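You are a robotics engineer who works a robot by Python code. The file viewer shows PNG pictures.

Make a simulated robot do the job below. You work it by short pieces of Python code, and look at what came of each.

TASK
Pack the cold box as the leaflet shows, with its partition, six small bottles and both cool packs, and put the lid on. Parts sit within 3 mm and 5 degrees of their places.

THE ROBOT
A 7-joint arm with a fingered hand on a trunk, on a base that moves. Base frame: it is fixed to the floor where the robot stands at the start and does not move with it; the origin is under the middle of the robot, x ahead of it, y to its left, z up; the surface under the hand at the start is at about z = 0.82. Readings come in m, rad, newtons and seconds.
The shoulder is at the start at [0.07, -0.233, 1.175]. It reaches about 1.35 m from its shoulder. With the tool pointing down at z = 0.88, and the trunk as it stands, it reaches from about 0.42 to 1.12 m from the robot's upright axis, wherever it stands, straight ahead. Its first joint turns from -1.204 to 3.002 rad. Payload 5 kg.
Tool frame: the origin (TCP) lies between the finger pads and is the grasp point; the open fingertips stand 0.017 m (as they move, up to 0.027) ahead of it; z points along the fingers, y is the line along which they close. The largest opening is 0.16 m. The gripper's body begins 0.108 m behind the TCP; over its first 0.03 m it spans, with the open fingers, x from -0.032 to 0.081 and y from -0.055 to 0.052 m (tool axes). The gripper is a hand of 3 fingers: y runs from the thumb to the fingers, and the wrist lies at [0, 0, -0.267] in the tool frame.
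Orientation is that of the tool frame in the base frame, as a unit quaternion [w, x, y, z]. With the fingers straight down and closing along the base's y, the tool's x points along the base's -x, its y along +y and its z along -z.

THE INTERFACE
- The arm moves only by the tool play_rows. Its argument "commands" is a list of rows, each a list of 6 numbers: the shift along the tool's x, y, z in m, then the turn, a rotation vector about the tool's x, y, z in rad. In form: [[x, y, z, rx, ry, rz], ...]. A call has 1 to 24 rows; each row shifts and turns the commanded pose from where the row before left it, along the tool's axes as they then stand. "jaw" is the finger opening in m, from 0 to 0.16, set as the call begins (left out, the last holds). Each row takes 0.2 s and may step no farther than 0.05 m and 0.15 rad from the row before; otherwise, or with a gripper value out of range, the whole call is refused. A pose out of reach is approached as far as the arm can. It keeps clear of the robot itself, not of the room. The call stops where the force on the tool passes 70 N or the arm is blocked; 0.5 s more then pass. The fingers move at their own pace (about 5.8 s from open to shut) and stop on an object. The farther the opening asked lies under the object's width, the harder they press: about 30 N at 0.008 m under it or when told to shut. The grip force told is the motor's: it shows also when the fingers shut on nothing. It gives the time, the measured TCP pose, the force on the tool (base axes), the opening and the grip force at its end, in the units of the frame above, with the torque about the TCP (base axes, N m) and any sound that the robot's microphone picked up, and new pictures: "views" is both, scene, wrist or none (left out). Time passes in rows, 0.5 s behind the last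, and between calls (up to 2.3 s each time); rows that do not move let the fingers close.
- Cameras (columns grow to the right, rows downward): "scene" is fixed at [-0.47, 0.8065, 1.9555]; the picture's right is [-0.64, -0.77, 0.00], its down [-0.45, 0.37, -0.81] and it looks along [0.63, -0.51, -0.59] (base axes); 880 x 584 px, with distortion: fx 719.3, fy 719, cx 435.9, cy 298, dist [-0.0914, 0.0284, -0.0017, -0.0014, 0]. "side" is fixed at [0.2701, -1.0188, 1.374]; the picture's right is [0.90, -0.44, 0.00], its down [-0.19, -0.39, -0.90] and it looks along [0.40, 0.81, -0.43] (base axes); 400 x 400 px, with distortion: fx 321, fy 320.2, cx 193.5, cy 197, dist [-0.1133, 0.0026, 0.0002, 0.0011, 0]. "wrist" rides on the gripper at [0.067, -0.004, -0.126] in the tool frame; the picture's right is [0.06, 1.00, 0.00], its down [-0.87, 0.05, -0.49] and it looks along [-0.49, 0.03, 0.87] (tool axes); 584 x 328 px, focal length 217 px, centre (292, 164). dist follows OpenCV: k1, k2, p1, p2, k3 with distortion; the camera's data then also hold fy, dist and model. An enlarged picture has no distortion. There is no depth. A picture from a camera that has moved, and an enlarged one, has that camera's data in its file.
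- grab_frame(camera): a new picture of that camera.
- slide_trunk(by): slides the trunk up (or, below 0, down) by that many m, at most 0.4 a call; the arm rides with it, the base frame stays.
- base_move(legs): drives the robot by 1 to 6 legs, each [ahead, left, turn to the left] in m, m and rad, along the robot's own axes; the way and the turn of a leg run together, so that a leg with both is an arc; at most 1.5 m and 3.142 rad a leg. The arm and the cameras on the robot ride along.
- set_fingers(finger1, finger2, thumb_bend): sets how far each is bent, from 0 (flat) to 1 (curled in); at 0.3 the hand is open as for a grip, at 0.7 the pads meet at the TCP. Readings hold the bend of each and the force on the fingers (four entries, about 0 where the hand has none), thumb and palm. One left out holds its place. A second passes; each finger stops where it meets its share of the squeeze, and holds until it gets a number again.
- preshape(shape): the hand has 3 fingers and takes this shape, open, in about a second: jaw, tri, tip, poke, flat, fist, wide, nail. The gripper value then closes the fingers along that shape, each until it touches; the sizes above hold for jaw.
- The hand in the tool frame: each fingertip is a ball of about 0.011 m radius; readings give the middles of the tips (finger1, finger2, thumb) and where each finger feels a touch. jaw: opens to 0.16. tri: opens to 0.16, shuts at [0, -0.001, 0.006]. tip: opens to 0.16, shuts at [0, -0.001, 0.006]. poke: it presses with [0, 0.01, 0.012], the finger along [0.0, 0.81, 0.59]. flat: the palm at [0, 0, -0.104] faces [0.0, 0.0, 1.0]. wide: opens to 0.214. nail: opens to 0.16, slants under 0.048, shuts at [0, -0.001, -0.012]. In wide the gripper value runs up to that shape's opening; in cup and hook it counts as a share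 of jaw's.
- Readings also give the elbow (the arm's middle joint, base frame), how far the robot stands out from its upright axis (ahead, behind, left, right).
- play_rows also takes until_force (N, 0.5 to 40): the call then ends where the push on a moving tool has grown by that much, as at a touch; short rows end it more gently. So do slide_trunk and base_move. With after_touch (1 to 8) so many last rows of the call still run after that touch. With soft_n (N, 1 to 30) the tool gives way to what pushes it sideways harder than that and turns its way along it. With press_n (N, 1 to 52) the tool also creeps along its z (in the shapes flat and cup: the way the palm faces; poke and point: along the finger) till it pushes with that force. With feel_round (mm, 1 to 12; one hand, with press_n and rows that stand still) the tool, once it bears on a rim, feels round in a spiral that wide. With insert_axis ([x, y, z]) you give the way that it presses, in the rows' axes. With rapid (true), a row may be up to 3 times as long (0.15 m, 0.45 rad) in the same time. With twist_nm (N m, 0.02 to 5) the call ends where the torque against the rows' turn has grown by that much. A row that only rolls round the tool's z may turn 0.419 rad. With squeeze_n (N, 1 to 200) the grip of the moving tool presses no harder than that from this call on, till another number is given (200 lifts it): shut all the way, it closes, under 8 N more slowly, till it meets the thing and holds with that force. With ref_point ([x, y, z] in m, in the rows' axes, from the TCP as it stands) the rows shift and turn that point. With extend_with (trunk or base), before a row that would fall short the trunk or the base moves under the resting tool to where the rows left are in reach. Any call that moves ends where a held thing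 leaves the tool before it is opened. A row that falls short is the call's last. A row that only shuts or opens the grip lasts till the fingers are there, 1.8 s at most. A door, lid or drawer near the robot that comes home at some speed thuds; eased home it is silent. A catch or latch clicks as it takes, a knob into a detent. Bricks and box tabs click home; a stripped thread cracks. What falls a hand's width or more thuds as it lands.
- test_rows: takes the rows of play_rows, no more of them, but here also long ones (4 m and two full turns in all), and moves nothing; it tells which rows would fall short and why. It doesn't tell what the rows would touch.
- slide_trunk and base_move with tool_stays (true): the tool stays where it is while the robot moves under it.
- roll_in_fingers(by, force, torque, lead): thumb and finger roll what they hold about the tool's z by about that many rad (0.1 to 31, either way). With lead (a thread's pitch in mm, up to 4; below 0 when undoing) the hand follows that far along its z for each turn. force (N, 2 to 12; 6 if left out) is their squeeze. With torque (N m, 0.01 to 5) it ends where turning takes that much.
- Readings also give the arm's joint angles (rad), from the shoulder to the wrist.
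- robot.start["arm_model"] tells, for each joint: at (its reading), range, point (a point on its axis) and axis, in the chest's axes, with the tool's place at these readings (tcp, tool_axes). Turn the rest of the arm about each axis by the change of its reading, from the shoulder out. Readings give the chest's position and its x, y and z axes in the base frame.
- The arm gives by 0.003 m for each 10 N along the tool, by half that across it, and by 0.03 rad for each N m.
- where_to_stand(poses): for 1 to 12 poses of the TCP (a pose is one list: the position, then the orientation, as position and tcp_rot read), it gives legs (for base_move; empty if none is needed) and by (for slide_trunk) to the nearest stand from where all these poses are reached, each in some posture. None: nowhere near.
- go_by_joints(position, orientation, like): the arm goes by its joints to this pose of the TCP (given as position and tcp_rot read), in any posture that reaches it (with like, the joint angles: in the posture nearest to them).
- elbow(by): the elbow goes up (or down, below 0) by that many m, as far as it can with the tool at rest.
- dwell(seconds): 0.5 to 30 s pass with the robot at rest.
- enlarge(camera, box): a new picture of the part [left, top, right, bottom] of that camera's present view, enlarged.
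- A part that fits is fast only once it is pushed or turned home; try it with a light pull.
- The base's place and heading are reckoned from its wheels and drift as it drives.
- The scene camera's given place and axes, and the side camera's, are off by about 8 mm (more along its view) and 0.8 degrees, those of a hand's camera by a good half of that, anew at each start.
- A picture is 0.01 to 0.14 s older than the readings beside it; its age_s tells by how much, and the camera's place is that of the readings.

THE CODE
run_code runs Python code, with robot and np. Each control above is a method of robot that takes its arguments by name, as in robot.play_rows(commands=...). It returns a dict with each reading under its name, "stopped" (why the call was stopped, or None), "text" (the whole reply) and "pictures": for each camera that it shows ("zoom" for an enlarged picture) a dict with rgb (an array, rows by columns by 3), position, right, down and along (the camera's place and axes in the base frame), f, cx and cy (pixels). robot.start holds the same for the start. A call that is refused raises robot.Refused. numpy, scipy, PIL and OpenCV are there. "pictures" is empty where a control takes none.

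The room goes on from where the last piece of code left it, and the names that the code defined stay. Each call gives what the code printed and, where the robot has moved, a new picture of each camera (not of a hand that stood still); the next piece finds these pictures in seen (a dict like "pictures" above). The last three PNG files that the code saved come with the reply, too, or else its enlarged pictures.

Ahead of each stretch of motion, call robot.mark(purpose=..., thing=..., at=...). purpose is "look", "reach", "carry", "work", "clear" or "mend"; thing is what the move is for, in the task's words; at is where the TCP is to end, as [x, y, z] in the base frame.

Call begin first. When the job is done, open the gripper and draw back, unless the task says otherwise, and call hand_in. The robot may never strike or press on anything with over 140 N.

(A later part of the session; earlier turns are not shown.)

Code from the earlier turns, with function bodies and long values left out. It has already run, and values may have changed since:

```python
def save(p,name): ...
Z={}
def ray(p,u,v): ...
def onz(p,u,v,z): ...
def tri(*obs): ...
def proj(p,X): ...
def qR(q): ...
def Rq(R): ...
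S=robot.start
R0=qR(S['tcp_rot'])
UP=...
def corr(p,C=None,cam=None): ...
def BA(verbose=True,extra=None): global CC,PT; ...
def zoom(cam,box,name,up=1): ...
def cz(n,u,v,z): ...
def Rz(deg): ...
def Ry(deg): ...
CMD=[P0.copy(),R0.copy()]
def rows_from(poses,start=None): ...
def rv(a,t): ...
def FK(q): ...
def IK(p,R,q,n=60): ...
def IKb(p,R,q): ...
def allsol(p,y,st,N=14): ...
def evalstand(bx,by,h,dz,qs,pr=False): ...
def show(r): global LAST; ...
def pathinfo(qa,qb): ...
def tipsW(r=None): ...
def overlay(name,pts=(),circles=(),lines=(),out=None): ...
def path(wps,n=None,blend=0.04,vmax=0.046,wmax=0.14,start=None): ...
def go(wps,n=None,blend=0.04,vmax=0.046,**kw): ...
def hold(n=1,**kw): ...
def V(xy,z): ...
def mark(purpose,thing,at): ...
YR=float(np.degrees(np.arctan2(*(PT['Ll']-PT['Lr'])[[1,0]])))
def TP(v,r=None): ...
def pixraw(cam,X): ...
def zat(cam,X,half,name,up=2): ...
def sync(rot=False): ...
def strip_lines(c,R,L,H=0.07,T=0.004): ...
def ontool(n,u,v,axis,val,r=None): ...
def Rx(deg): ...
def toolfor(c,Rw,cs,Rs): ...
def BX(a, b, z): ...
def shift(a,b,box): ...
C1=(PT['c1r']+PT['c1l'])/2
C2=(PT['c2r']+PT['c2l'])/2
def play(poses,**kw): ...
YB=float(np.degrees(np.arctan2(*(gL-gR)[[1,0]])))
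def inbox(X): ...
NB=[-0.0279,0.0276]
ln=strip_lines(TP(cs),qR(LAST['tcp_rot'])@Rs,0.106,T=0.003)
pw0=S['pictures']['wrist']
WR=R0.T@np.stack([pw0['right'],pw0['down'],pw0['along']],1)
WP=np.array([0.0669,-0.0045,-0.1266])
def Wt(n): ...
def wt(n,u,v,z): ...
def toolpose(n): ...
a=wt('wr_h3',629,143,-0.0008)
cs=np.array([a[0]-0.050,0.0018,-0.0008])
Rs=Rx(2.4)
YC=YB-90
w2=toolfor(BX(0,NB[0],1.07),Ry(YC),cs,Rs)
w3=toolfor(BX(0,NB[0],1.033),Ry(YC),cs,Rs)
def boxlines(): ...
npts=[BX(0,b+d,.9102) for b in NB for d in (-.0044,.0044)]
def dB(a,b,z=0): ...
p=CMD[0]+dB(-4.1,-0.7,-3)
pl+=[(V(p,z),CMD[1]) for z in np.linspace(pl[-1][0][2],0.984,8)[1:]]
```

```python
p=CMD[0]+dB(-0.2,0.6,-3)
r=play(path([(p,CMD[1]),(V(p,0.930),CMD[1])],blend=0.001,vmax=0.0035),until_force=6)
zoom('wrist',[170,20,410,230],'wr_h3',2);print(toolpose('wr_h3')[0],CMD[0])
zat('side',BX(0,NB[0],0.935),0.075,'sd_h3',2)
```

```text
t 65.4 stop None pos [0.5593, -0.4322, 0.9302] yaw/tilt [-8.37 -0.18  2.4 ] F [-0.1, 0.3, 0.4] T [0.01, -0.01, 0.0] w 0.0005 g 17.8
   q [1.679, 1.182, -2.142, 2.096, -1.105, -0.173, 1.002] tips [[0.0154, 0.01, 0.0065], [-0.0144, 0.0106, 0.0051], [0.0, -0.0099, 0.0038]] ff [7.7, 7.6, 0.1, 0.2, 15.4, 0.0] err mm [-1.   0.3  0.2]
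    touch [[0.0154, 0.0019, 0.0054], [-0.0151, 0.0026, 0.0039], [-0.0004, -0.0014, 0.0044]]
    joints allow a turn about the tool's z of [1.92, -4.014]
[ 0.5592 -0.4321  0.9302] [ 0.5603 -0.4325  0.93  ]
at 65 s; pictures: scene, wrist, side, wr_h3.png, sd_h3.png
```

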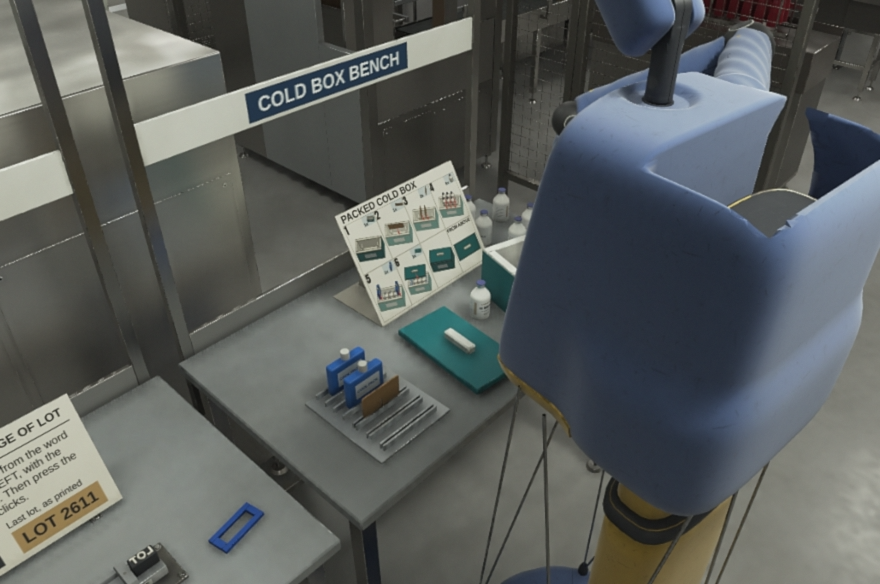

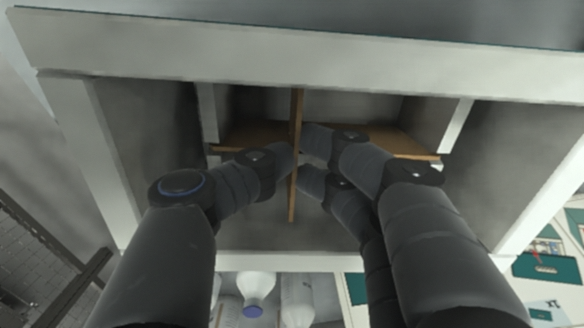

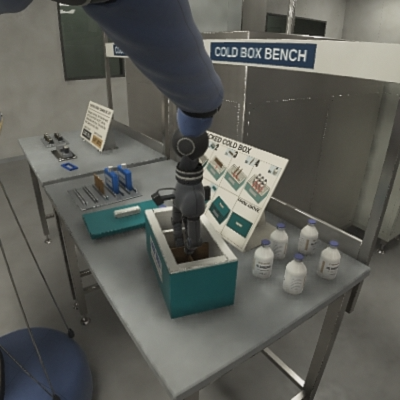

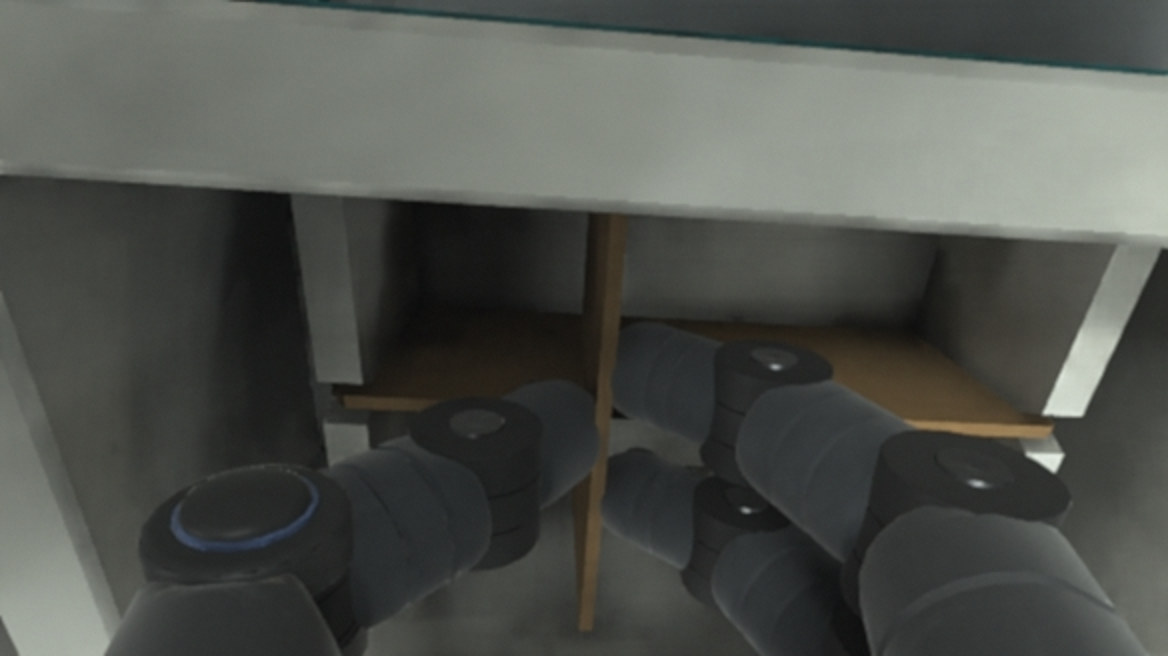

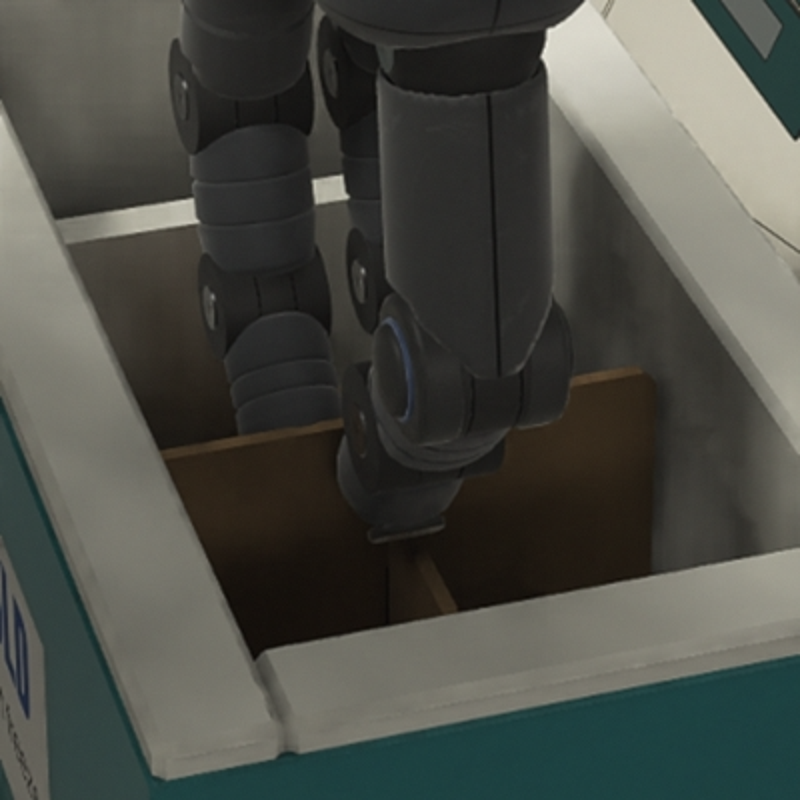

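```python
mark('clear','first cross strip',V(CMD[0],1.0))
r=hold(1,jaw=0.012)
zoom('wrist',[170,20,410,230],'wr_h3',2)
zat('side',BX(0,NB[0],0.925),0.075,'sd_h3',2)
for n in ['sd_h3','wr_h3']: overlay(n,lines=boxlines()+strip_lines(BX(0,NB[0],.91),Ry(YC),0.106,T=0.003))
```

```text
t 66.6 stop None pos [0.5597, -0.4322, 0.9303] yaw/tilt [-8.49 -0.18  2.4 ] F [0.1, 0.7, -0.9] T [0.0, -0.01, -0.03] w 0.0125 g 0.1
   q [1.681, 1.182, -2.142, 2.096, -1.105, -0.173, 1.002] tips [[0.0142, 0.0159, 0.0062], [-0.0147, 0.0158, 0.0057], [0.0004, -0.0185, 0.0046]] ff [0.0, 0.0, 0.0, 0.1, 0.0, 0.0] err mm [-0.6  0.3  0.3]
    mean force [-0.02, 0.01, 0.04]
    joints allow a turn about the tool's z of [1.92, -4.014]
at 67 s; pictures: scene, wrist, side, sd_h3.png, wr_h3.png
```

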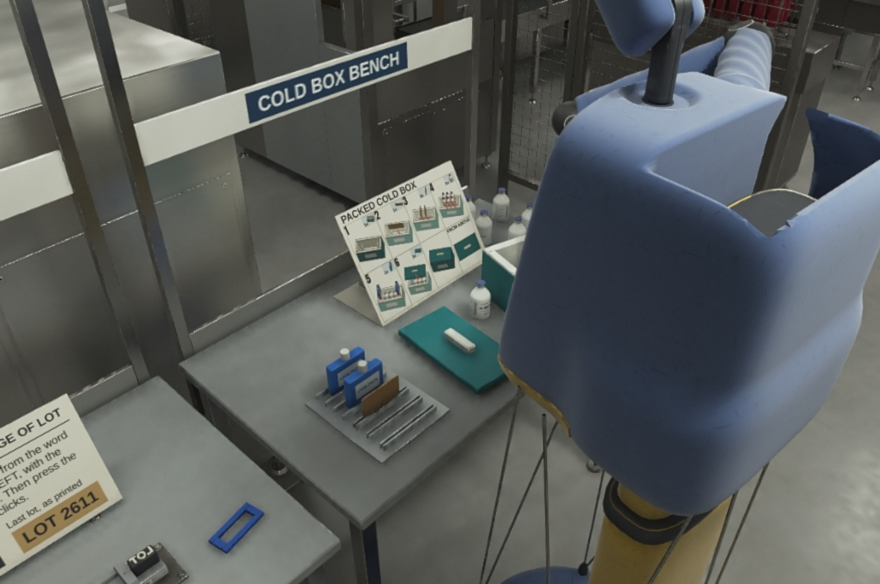

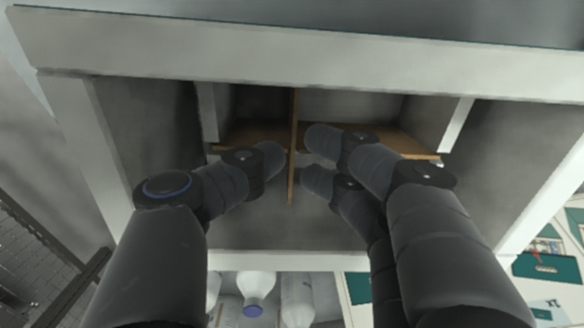

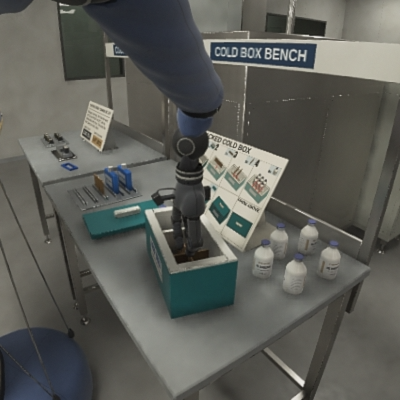

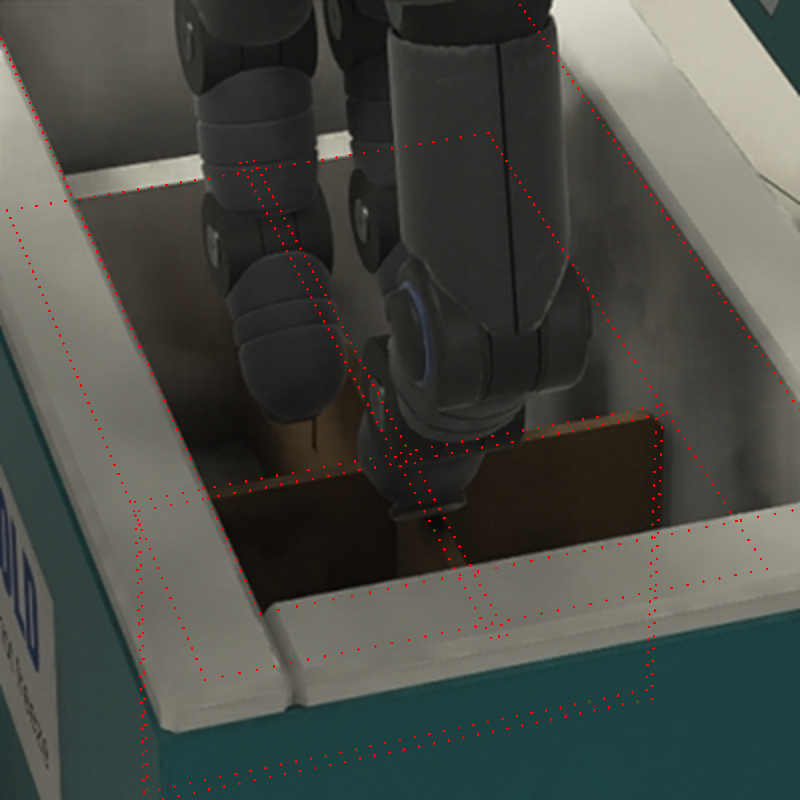

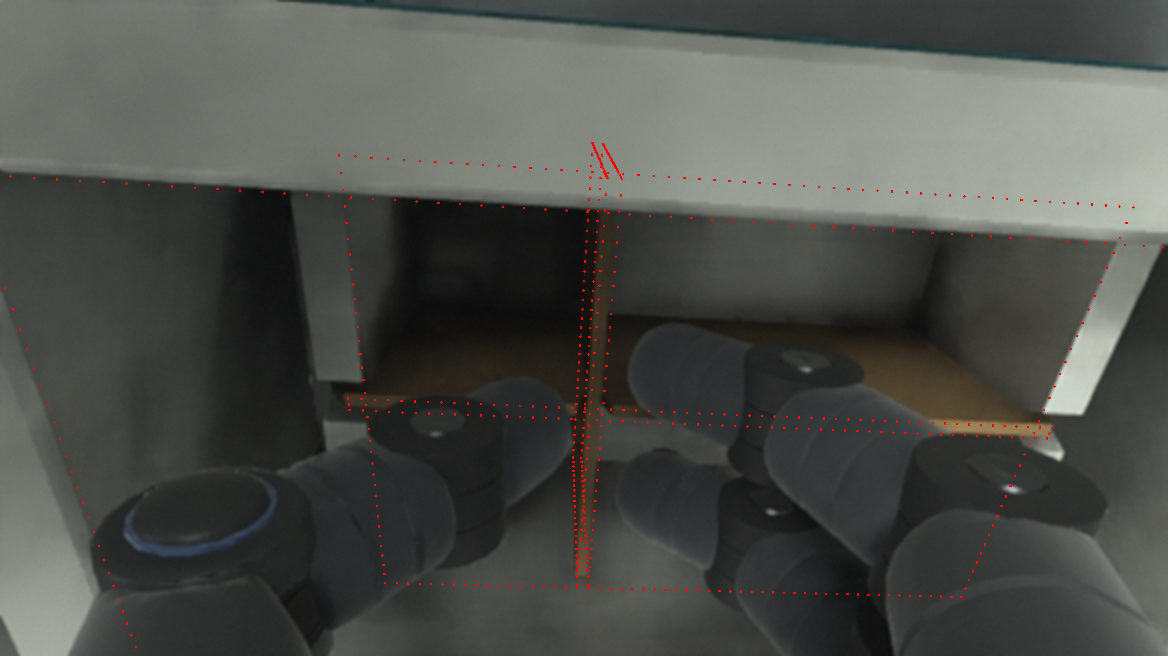

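```python
def inrack(X): return (Rz(90-YR)@(np.array(X)-V(C2,0))*1000).round(1)
print('p1',inrack(PT['p1']),'p2',inrack(PT['p2']),'label',inrack(PT['lb1']),inrack(PT['lb4']))
# pack top height: cap foot
for z in (0.909,0.911,0.913): print(z,(proj(corr(Z['sc_rack']),V(PT['p1'],z))*2).round(),(proj(corr(Z['sd_rack']),V(PT['p1'],z))*3).round())
p=corr(Z['sc_rack']);print('cap dia',(765-679)/2*((PT['p1']-p['position'])@p['along'])/p['f'])
def sd_pack(X):
    d=np.abs(X-np.array([53.5,0,869]))-np.array([12.3-4,50-4,42-4]);b=np.linalg.norm(np.maximum(d,0))+min(d.max(),0)-4
    d=np.array([np.hypot(X[0]-53.5,X[1])-10,abs(X[2]-921)-10]);c=np.linalg.norm(np.maximum(d,0))+min(d.max(),0)
    return b,c
for th in (0,5,8,10,12,15,20):
    row=[]
    for off in (0,12,15,18,20,22):
        t=np.radians(th);Rm=np.array([[np.cos(t),-np.sin(t)],[np.sin(t),np.cos(t)]])
        J=[np.array([16.5,891+4*np.sin(t)])+Rm@np.array(v) for v in [(0,0),(11,21.5),(35.5,55.5)]]
        m=np.array([99.,99.])
        for (A,B,rad) in [(J[0],J[1],12),(J[1],J[2],13.5)]:
            for s in np.linspace(0,1,20):
                x=A+(B-A)*s;m=np.minimum(m,np.array(sd_pack(np.array([x[0],off,x[1]])))-rad)
        row.append(m.round(1))
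    print(th,*row)
```

```text
p1 [ 53.7  -0.1 930.8] p2 [111.3   0.  930.8] label [ 41.4 -34.3 895. ] [ 41.   35.4 855.5]
0.909 [728. 284.] [697. 369.]
0.911 [727. 277.] [697. 362.]
0.913 [727. 271.] [696. 355.]
cap dia 0.020055992370527895
0 [  0.1 -11.3] [ 0.1 -6.8] [ 0.1 -4.7] [ 0.1 -2.2] [ 0.1 -0.6] [0.1 1.2]
5 [ 2.8 -6.9] [ 2.8 -3.3] [ 2.8 -1.4] [2.8 0.6] [2.8 2.1] [2.8 3.7]
8 [ 4.4 -4.3] [ 4.4 -1.1] [4.4 0.6] [4.4 2.6] [4.4 4. ] [4.4 5.4]
10 [ 5.3 -2.6] [5.3 0.5] [5.3 2. ] [5.3 3.9] [5.3 5.2] [5.3 6.6]
12 [ 6.3 -0.9] [6.3 2. ] [6.3 3.5] [6.3 5.2] [6.3 6.5] [6.3 7.8]
15 [7.7 1.6] [7.7 4.2] [7.7 5.6] [7.7 7.3] [7.7 8.5] [7.7 9.7]
20 [9.9 5.6] [9.9 8. ] [9.9 9.2] [ 9.9 10.7] [ 9.9 11.8] [ 9.9 13. ]
at 67 s; pictures: none, as the robot has not moved
```

```python
def RK(a,b,z): return V(C2+Rz(YR-90)@np.array([a,b,0])*0.001,z)
Rg=Ry(YR)@Rx(8)
mark('reach','second cross strip',RK(-1.8,18,0.894))
pl=path([(V(CMD[0],1.03),Ry(YC)),(V([0.51,-0.1],1.02),Ry(50)@Rx(4)),(RK(-3,18,0.985),Rg),(RK(-1.8,18,0.92),Rg)],n=22,blend=[0.04,0.15,0.04])
r=play(pl,jaw=0.012)
zat('side',RK(20,10,0.92),0.08,'sd_h3',2)
zoom('wrist',[170,20,410,230],'wr_h3',2);overlay('wr_h3',[PT[k] for k in ['c2r','c2l','p1']]);print(toolpose('wr_h3')[0],CMD[0])
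```

```text
t 71.6 stop None pos [0.4641, 0.2159, 0.9199] yaw/tilt [97.21 -8.07  0.84] F [-0.2, -0.2, -0.1] T [0.04, -0.05, 0.02] w 0.0128 g 0.1
   q [1.592, -0.162, -2.035, 1.983, -1.196, -0.293, 0.422] tips [[0.0142, 0.0159, 0.0062], [-0.0147, 0.0158, 0.0057], [0.0004, -0.0185, 0.0046]] ff [0.1, 0.1, 0.1, 0.1, 0.1, 0.0] err mm [ 1.6  0.7 -0.1]
    joints allow a turn about the tool's z of [2.618, -3.316]
[0.4628 0.2153 0.919 ] [0.4625 0.2152 0.92  ]
at 72 s; pictures: scene, wrist, side, sd_h3.png, wr_h3.png
```

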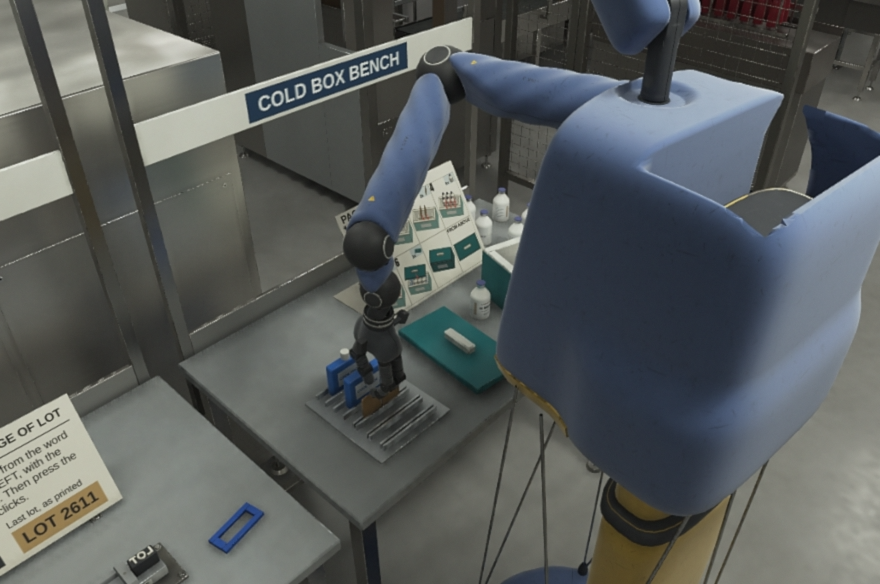

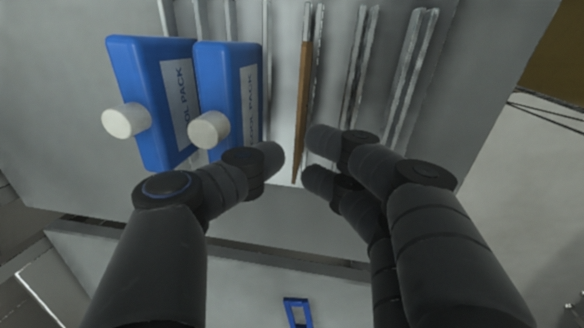

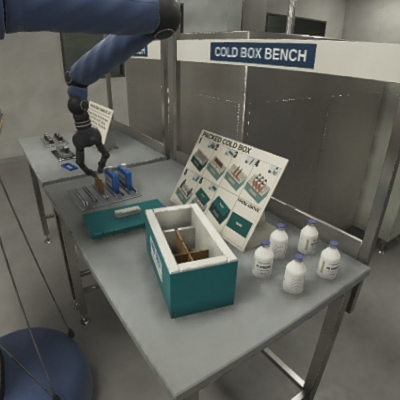

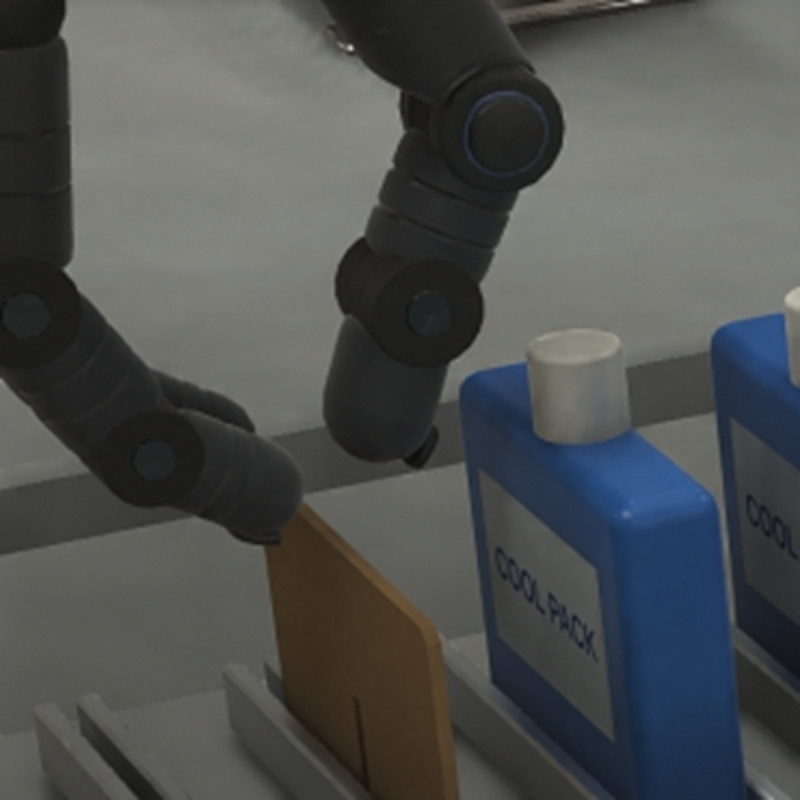

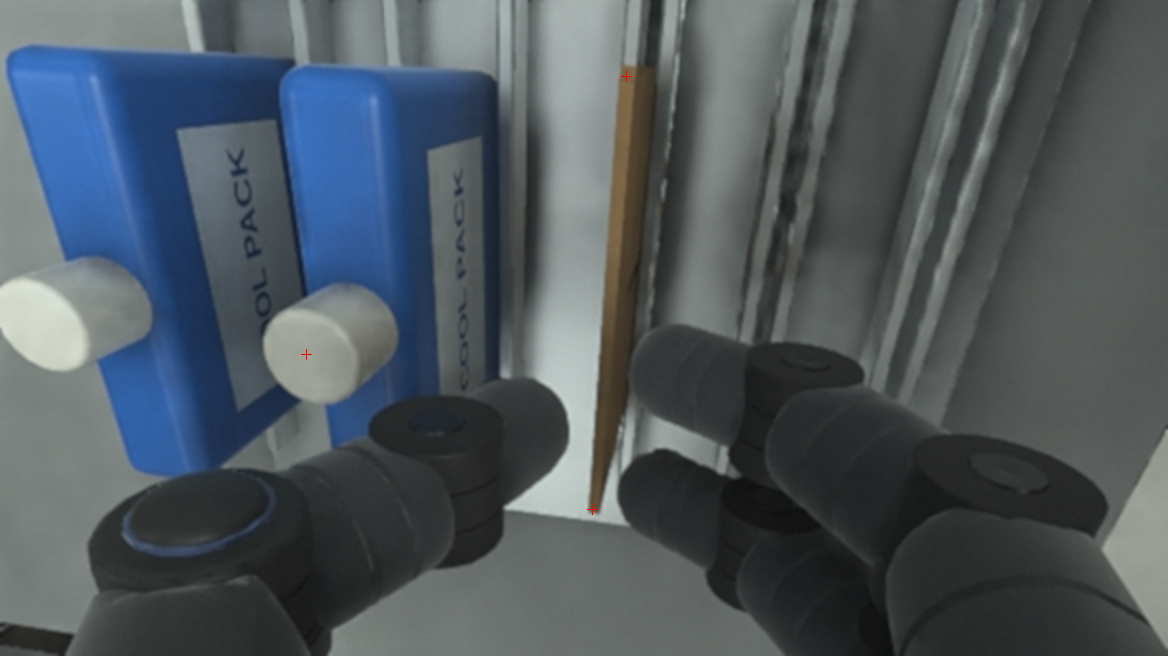

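```python
r=play(path([(RK(-2.3,18,0.894),Rg)],vmax=0.005),until_force=4)
if not r['stopped']:
    r=hold(2,jaw=0.0,squeeze_n=18)
    zat('side',RK(20,10,0.90),0.08,'sd_g',2)
    if min(r['finger forces'][:2])>3:
        mark('carry','second cross strip',BX(0.018,NB[1],0.93))
        r=go([(RK(-2.3,18,0.97),Rg),(RK(0,-7,1.02),Rz(-3)@Rg)],n=8,blend=0.025)
        zat('side',TP([0,0,0.02]),0.1,'sd_h3',2)
        zoom('wrist',[200,20,380,220],'wr_h3',2)
        zat('scene',TP([0.018,0,0.03]),0.08,'sc_h3',1)
        cs=np.array([0.018,0.0005,-0.003]);Rs=Rx(-5.6)
        ln=strip_lines(TP(cs),qR(LAST['tcp_rot'])@Rs,0.106,T=0.003)
        for n in ['sd_h3','wr_h3','sc_h3']: overlay(n,lines=ln)
```

```text
t 74.1 stop None pos [0.462, 0.2165, 0.8934] yaw/tilt [97.21 -8.07  0.84] F [0.0, 0.0, -0.3] T [-0.02, 0.0, 0.02] w 0.0128 g 0.0
   q [1.555, -0.169, -2.065, 1.955, -1.178, -0.325, 0.405] tips [[0.0142, 0.0159, 0.0062], [-0.0147, 0.0158, 0.0057], [0.0004, -0.0185, 0.0046]] ff [0.0, 0.1, 0.0, 0.1, 0.0, 0.1] err mm [-0.   1.4 -0.6]
    joints allow a turn about the tool's z of [2.618, -2.967]
t 75.5 stop None pos [0.4618, 0.2164, 0.8934] yaw/tilt [97.21 -8.07  0.84] F [-0.6, -0.2, 0.1] T [-0.03, 0.03, -0.06] w 0.0006 g 18.2
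   q [1.555, -0.169, -2.063, 1.955, -1.178, -0.323, 0.405] tips [[0.0148, 0.0102, 0.0054], [-0.0152, 0.0102, 0.0056], [-0.0004, -0.01, 0.0039]] ff [9.0, 7.8, 0.1, 0.0, 16.4, 0.0] err mm [-0.2  1.3 -0.6]
    mean force [-0.25, -0.14, 0.35]
    touch [[0.0138, 0.0016, 0.006], [-0.0147, 0.0021, 0.0061], [0.0006, -0.0005, 0.0034]]
    joints allow a turn about the tool's z of [2.618, -2.967]
t 77.7 stop None pos [0.4674, 0.1915, 1.0201] yaw/tilt [94.26 -7.85  0.54] F [0.4, -0.4, 0.5] T [0.03, 0.01, -0.02] w 0.0006 g 18.2
   q [1.766, -0.115, -1.958, 2.11, -1.196, -0.155, 0.541] tips [[0.0148, 0.0102, 0.0054], [-0.0152, 0.0102, 0.0056], [-0.0004, -0.01, 0.0039]] ff [8.1, 8.0, 0.0, 0.0, 16.2, 0.0] err mm [-0.1  0.9  0.1]
    touch [[0.0147, 0.0016, 0.0063], [-0.0152, 0.0015, 0.0052], [0.0005, -0.002, 0.004]]
    joints allow a turn about the tool's z of [2.443, -3.491]
at 78 s; pictures: scene, wrist, side, sd_h3.png, wr_h3.png, sc_h3.png
```

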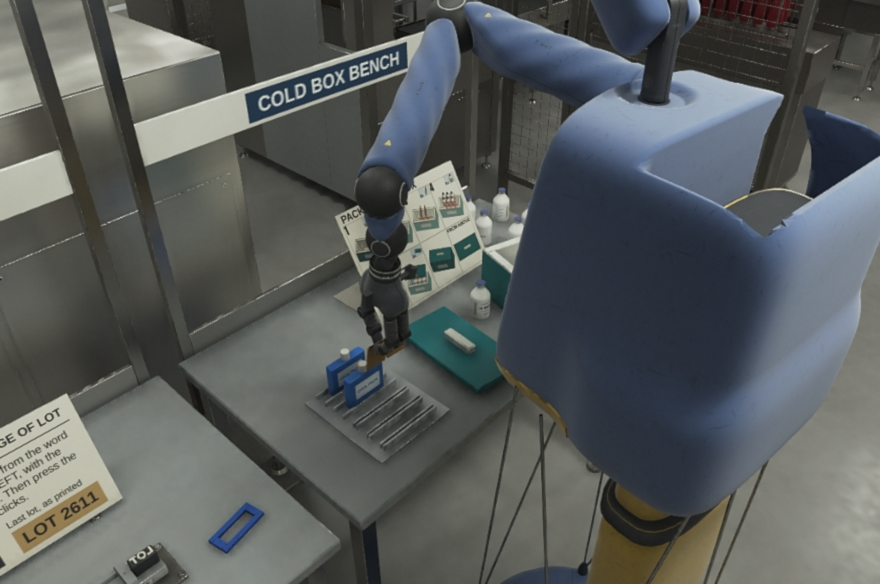

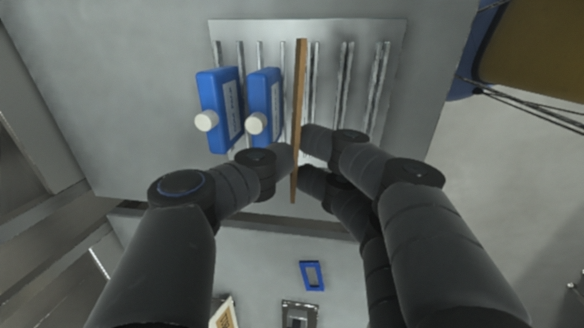

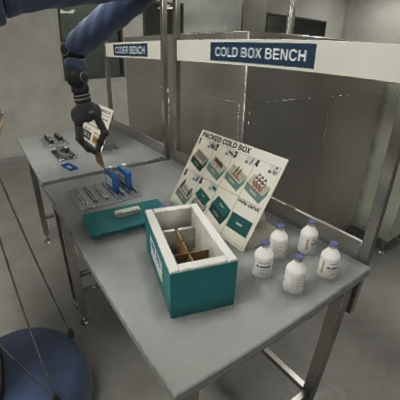

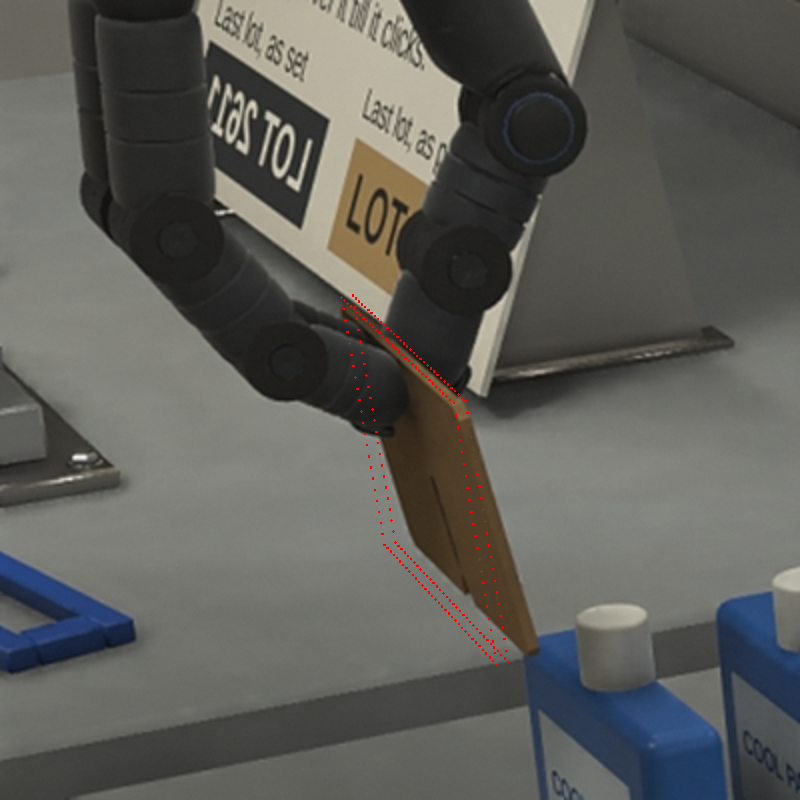

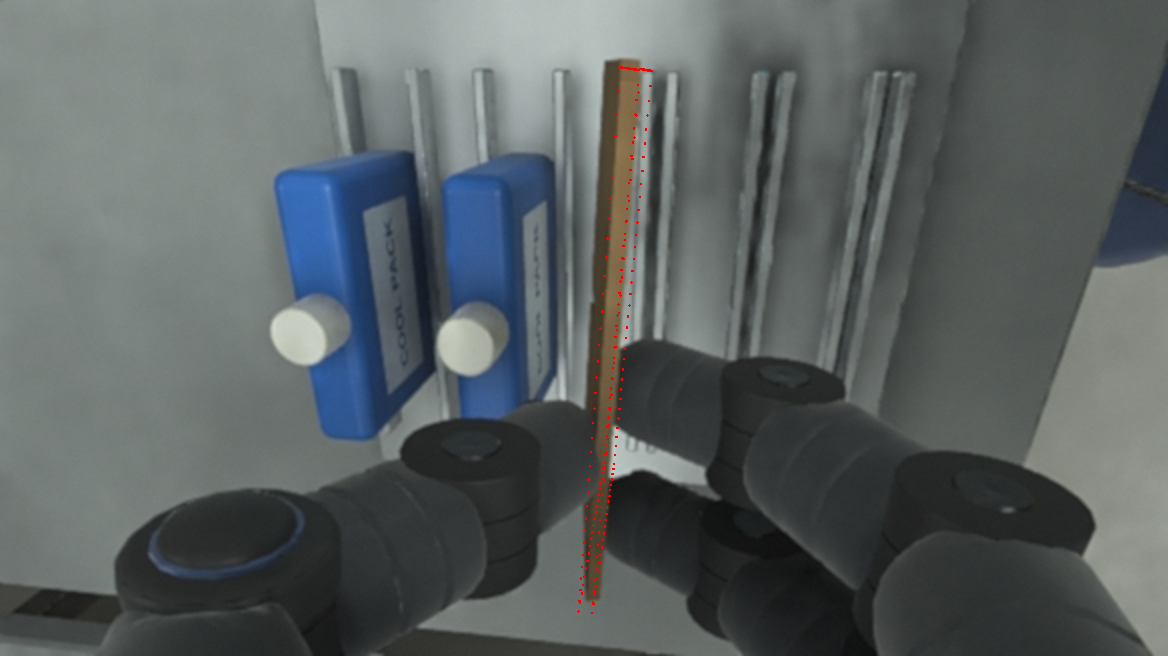

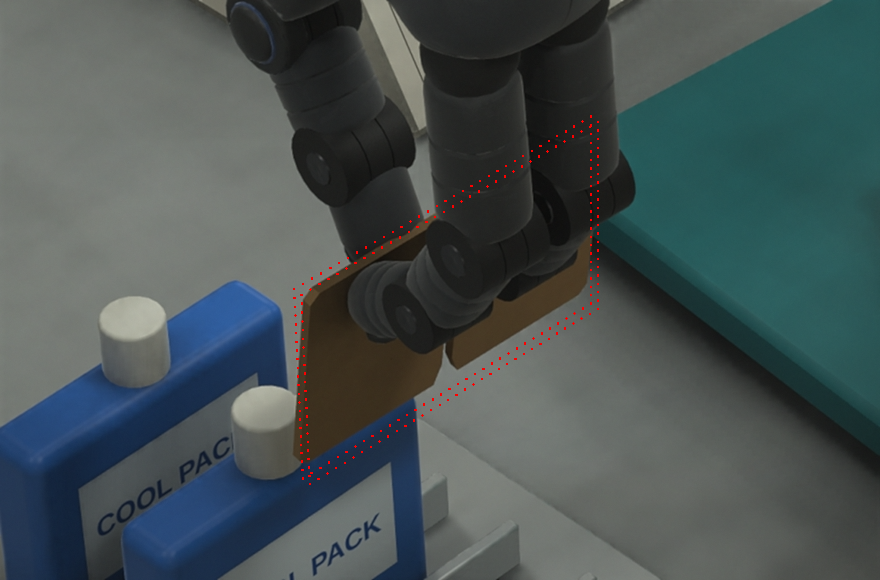

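```python
print(wt('wr_h3',630,60,0.0),wt('wr_h3',606,62,0.064))
cs=np.array([0.0195,0.0019,-0.003]);Rs=Rx(2.3)
w2=toolfor(BX(0,NB[1],1.07),Ry(YC),cs,Rs);w3=toolfor(BX(0,NB[1],1.033),Ry(YC),cs,Rs)
pl=path([(V([0.53,-0.1],1.07),Ry(45)@Rx(3)),w2,w3],n=21,blend=[0.15,0.02])
r=play(pl+[pl[-1]])
zoom('wrist',[170,20,410,230],'wr_h3',2);print(toolpose('wr_h3')[0],CMD[0])
zat('side',BX(0,NB[1],0.97),0.09,'sd_h3',3)
for n in ['sd_h3','wr_h3']: overlay(n,pts=npts,lines=boxlines()+strip_lines(BX(0,NB[1],1.033),Ry(YC),0.106,T=0.003))
```

```text
[0.071  0.0002 0.    ] [ 0.0709 -0.0025  0.064 ]
t 83.0 stop None pos [0.5879, -0.3801, 1.0304] yaw/tilt [-8.25 -0.38  2.04] F [0.9, -0.3, 0.5] T [0.02, 0.02, 0.03] w 0.0 g 18.0
   q [1.885, 1.082, -2.169, 2.164, -1.194, -0.045, 1.173] tips [[0.0148, 0.0102, 0.0054], [-0.0152, 0.0102, 0.0056], [-0.0002, -0.011, 0.0047]] ff [7.9, 8.3, 0.0, 0.0, 16.1, 0.0] err mm [-2.   0.6  0.5]
    touch [[0.0146, 0.0015, 0.0066], [-0.0145, 0.0017, 0.0051], [0.0005, -0.0014, 0.0044]]
    joints allow a turn about the tool's z of [1.745, -4.189]
[ 0.5897 -0.3791  1.0301] [ 0.5899 -0.3807  1.0299]
at 83 s; pictures: scene, wrist, side, sd_h3.png, wr_h3.png
```

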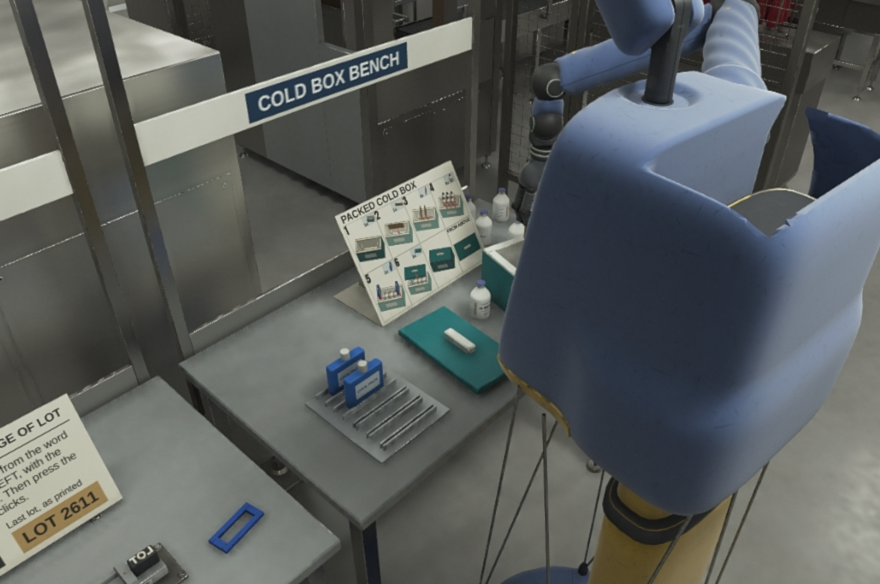

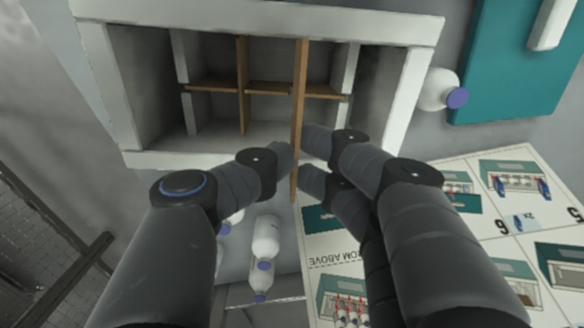

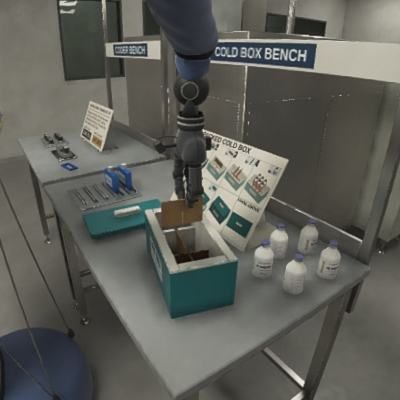

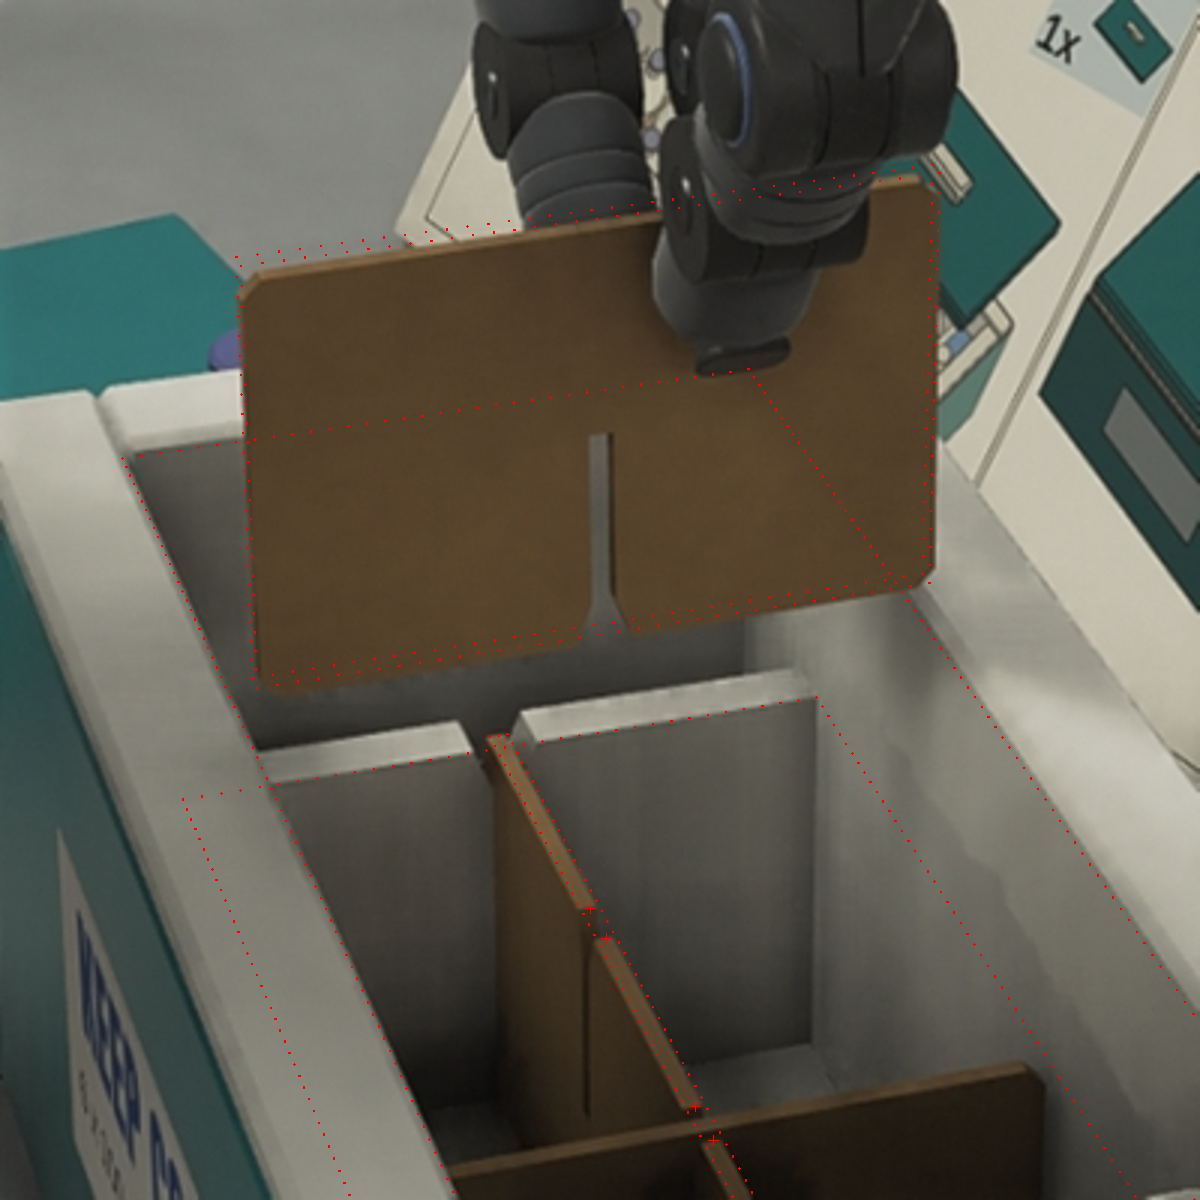

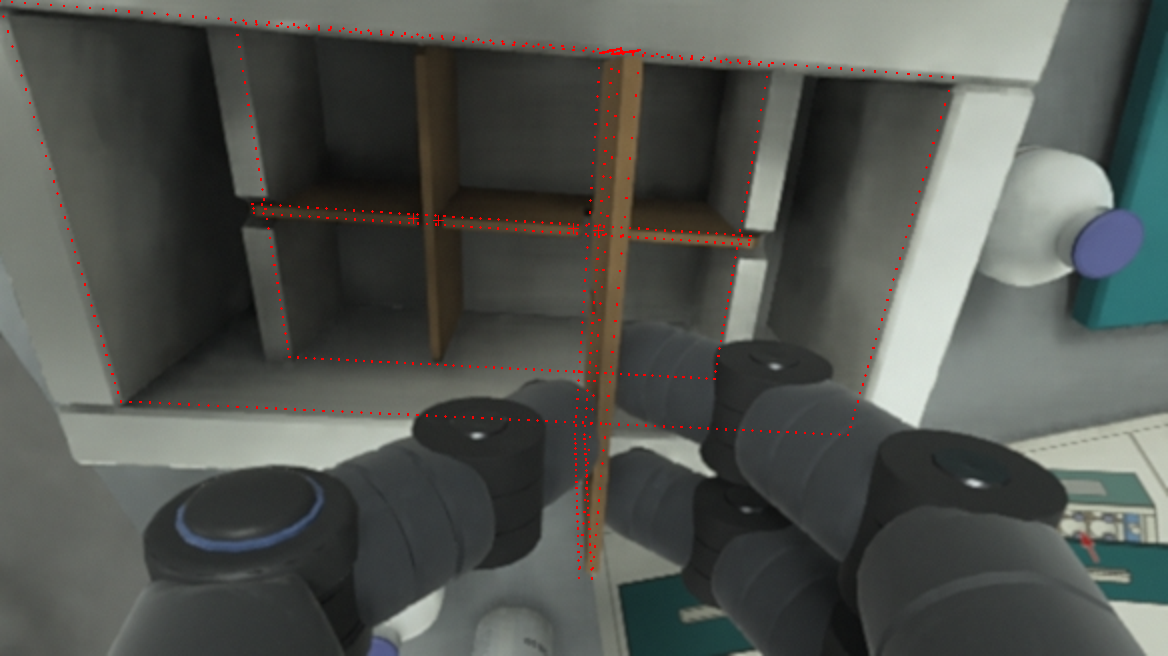

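```python
p=CMD[0]+dB(-0.6,-0.7,-3)
pl=path([(p,CMD[1]),(V(p,0.930),CMD[1])],blend=0.001,vmax=0.0048);print(len(pl))
r=play(pl,until_force=6)
zoom('wrist',[170,20,410,230],'wr_h3',2);print(toolpose('wr_h3')[0],CMD[0])
zat('side',BX(0,NB[1],0.935),0.075,'sd_h3',2)
for n in ['sd_h3','wr_h3']: overlay(n,pts=npts,lines=boxlines())
```

```text
24
t 88.2 stop None pos [0.5884, -0.3805, 0.9295] yaw/tilt [-8.26 -0.26  2.05] F [0.3, -0.1, -0.4] T [0.03, -0.03, 0.02] w 0.0 g 18.2
   q [1.669, 1.059, -2.138, 2.075, -1.089, -0.173, 1.101] tips [[0.0148, 0.0102, 0.0054], [-0.0152, 0.0102, 0.0056], [-0.0006, -0.0099, 0.0037]] ff [8.1, 8.2, 0.0, 0.1, 16.3, 0.0] err mm [-0.8  0.8 -0.5]
    touch [[0.0146, 0.0021, 0.0067], [-0.0149, 0.0024, 0.005], [0.0, -0.0013, 0.0046]]
    joints allow a turn about the tool's z of [1.92, -4.014]
[ 0.5883 -0.38    0.9292] [ 0.5892 -0.3813  0.93  ]
at 88 s; pictures: scene, wrist, side, sd_h3.png, wr_h3.png
```

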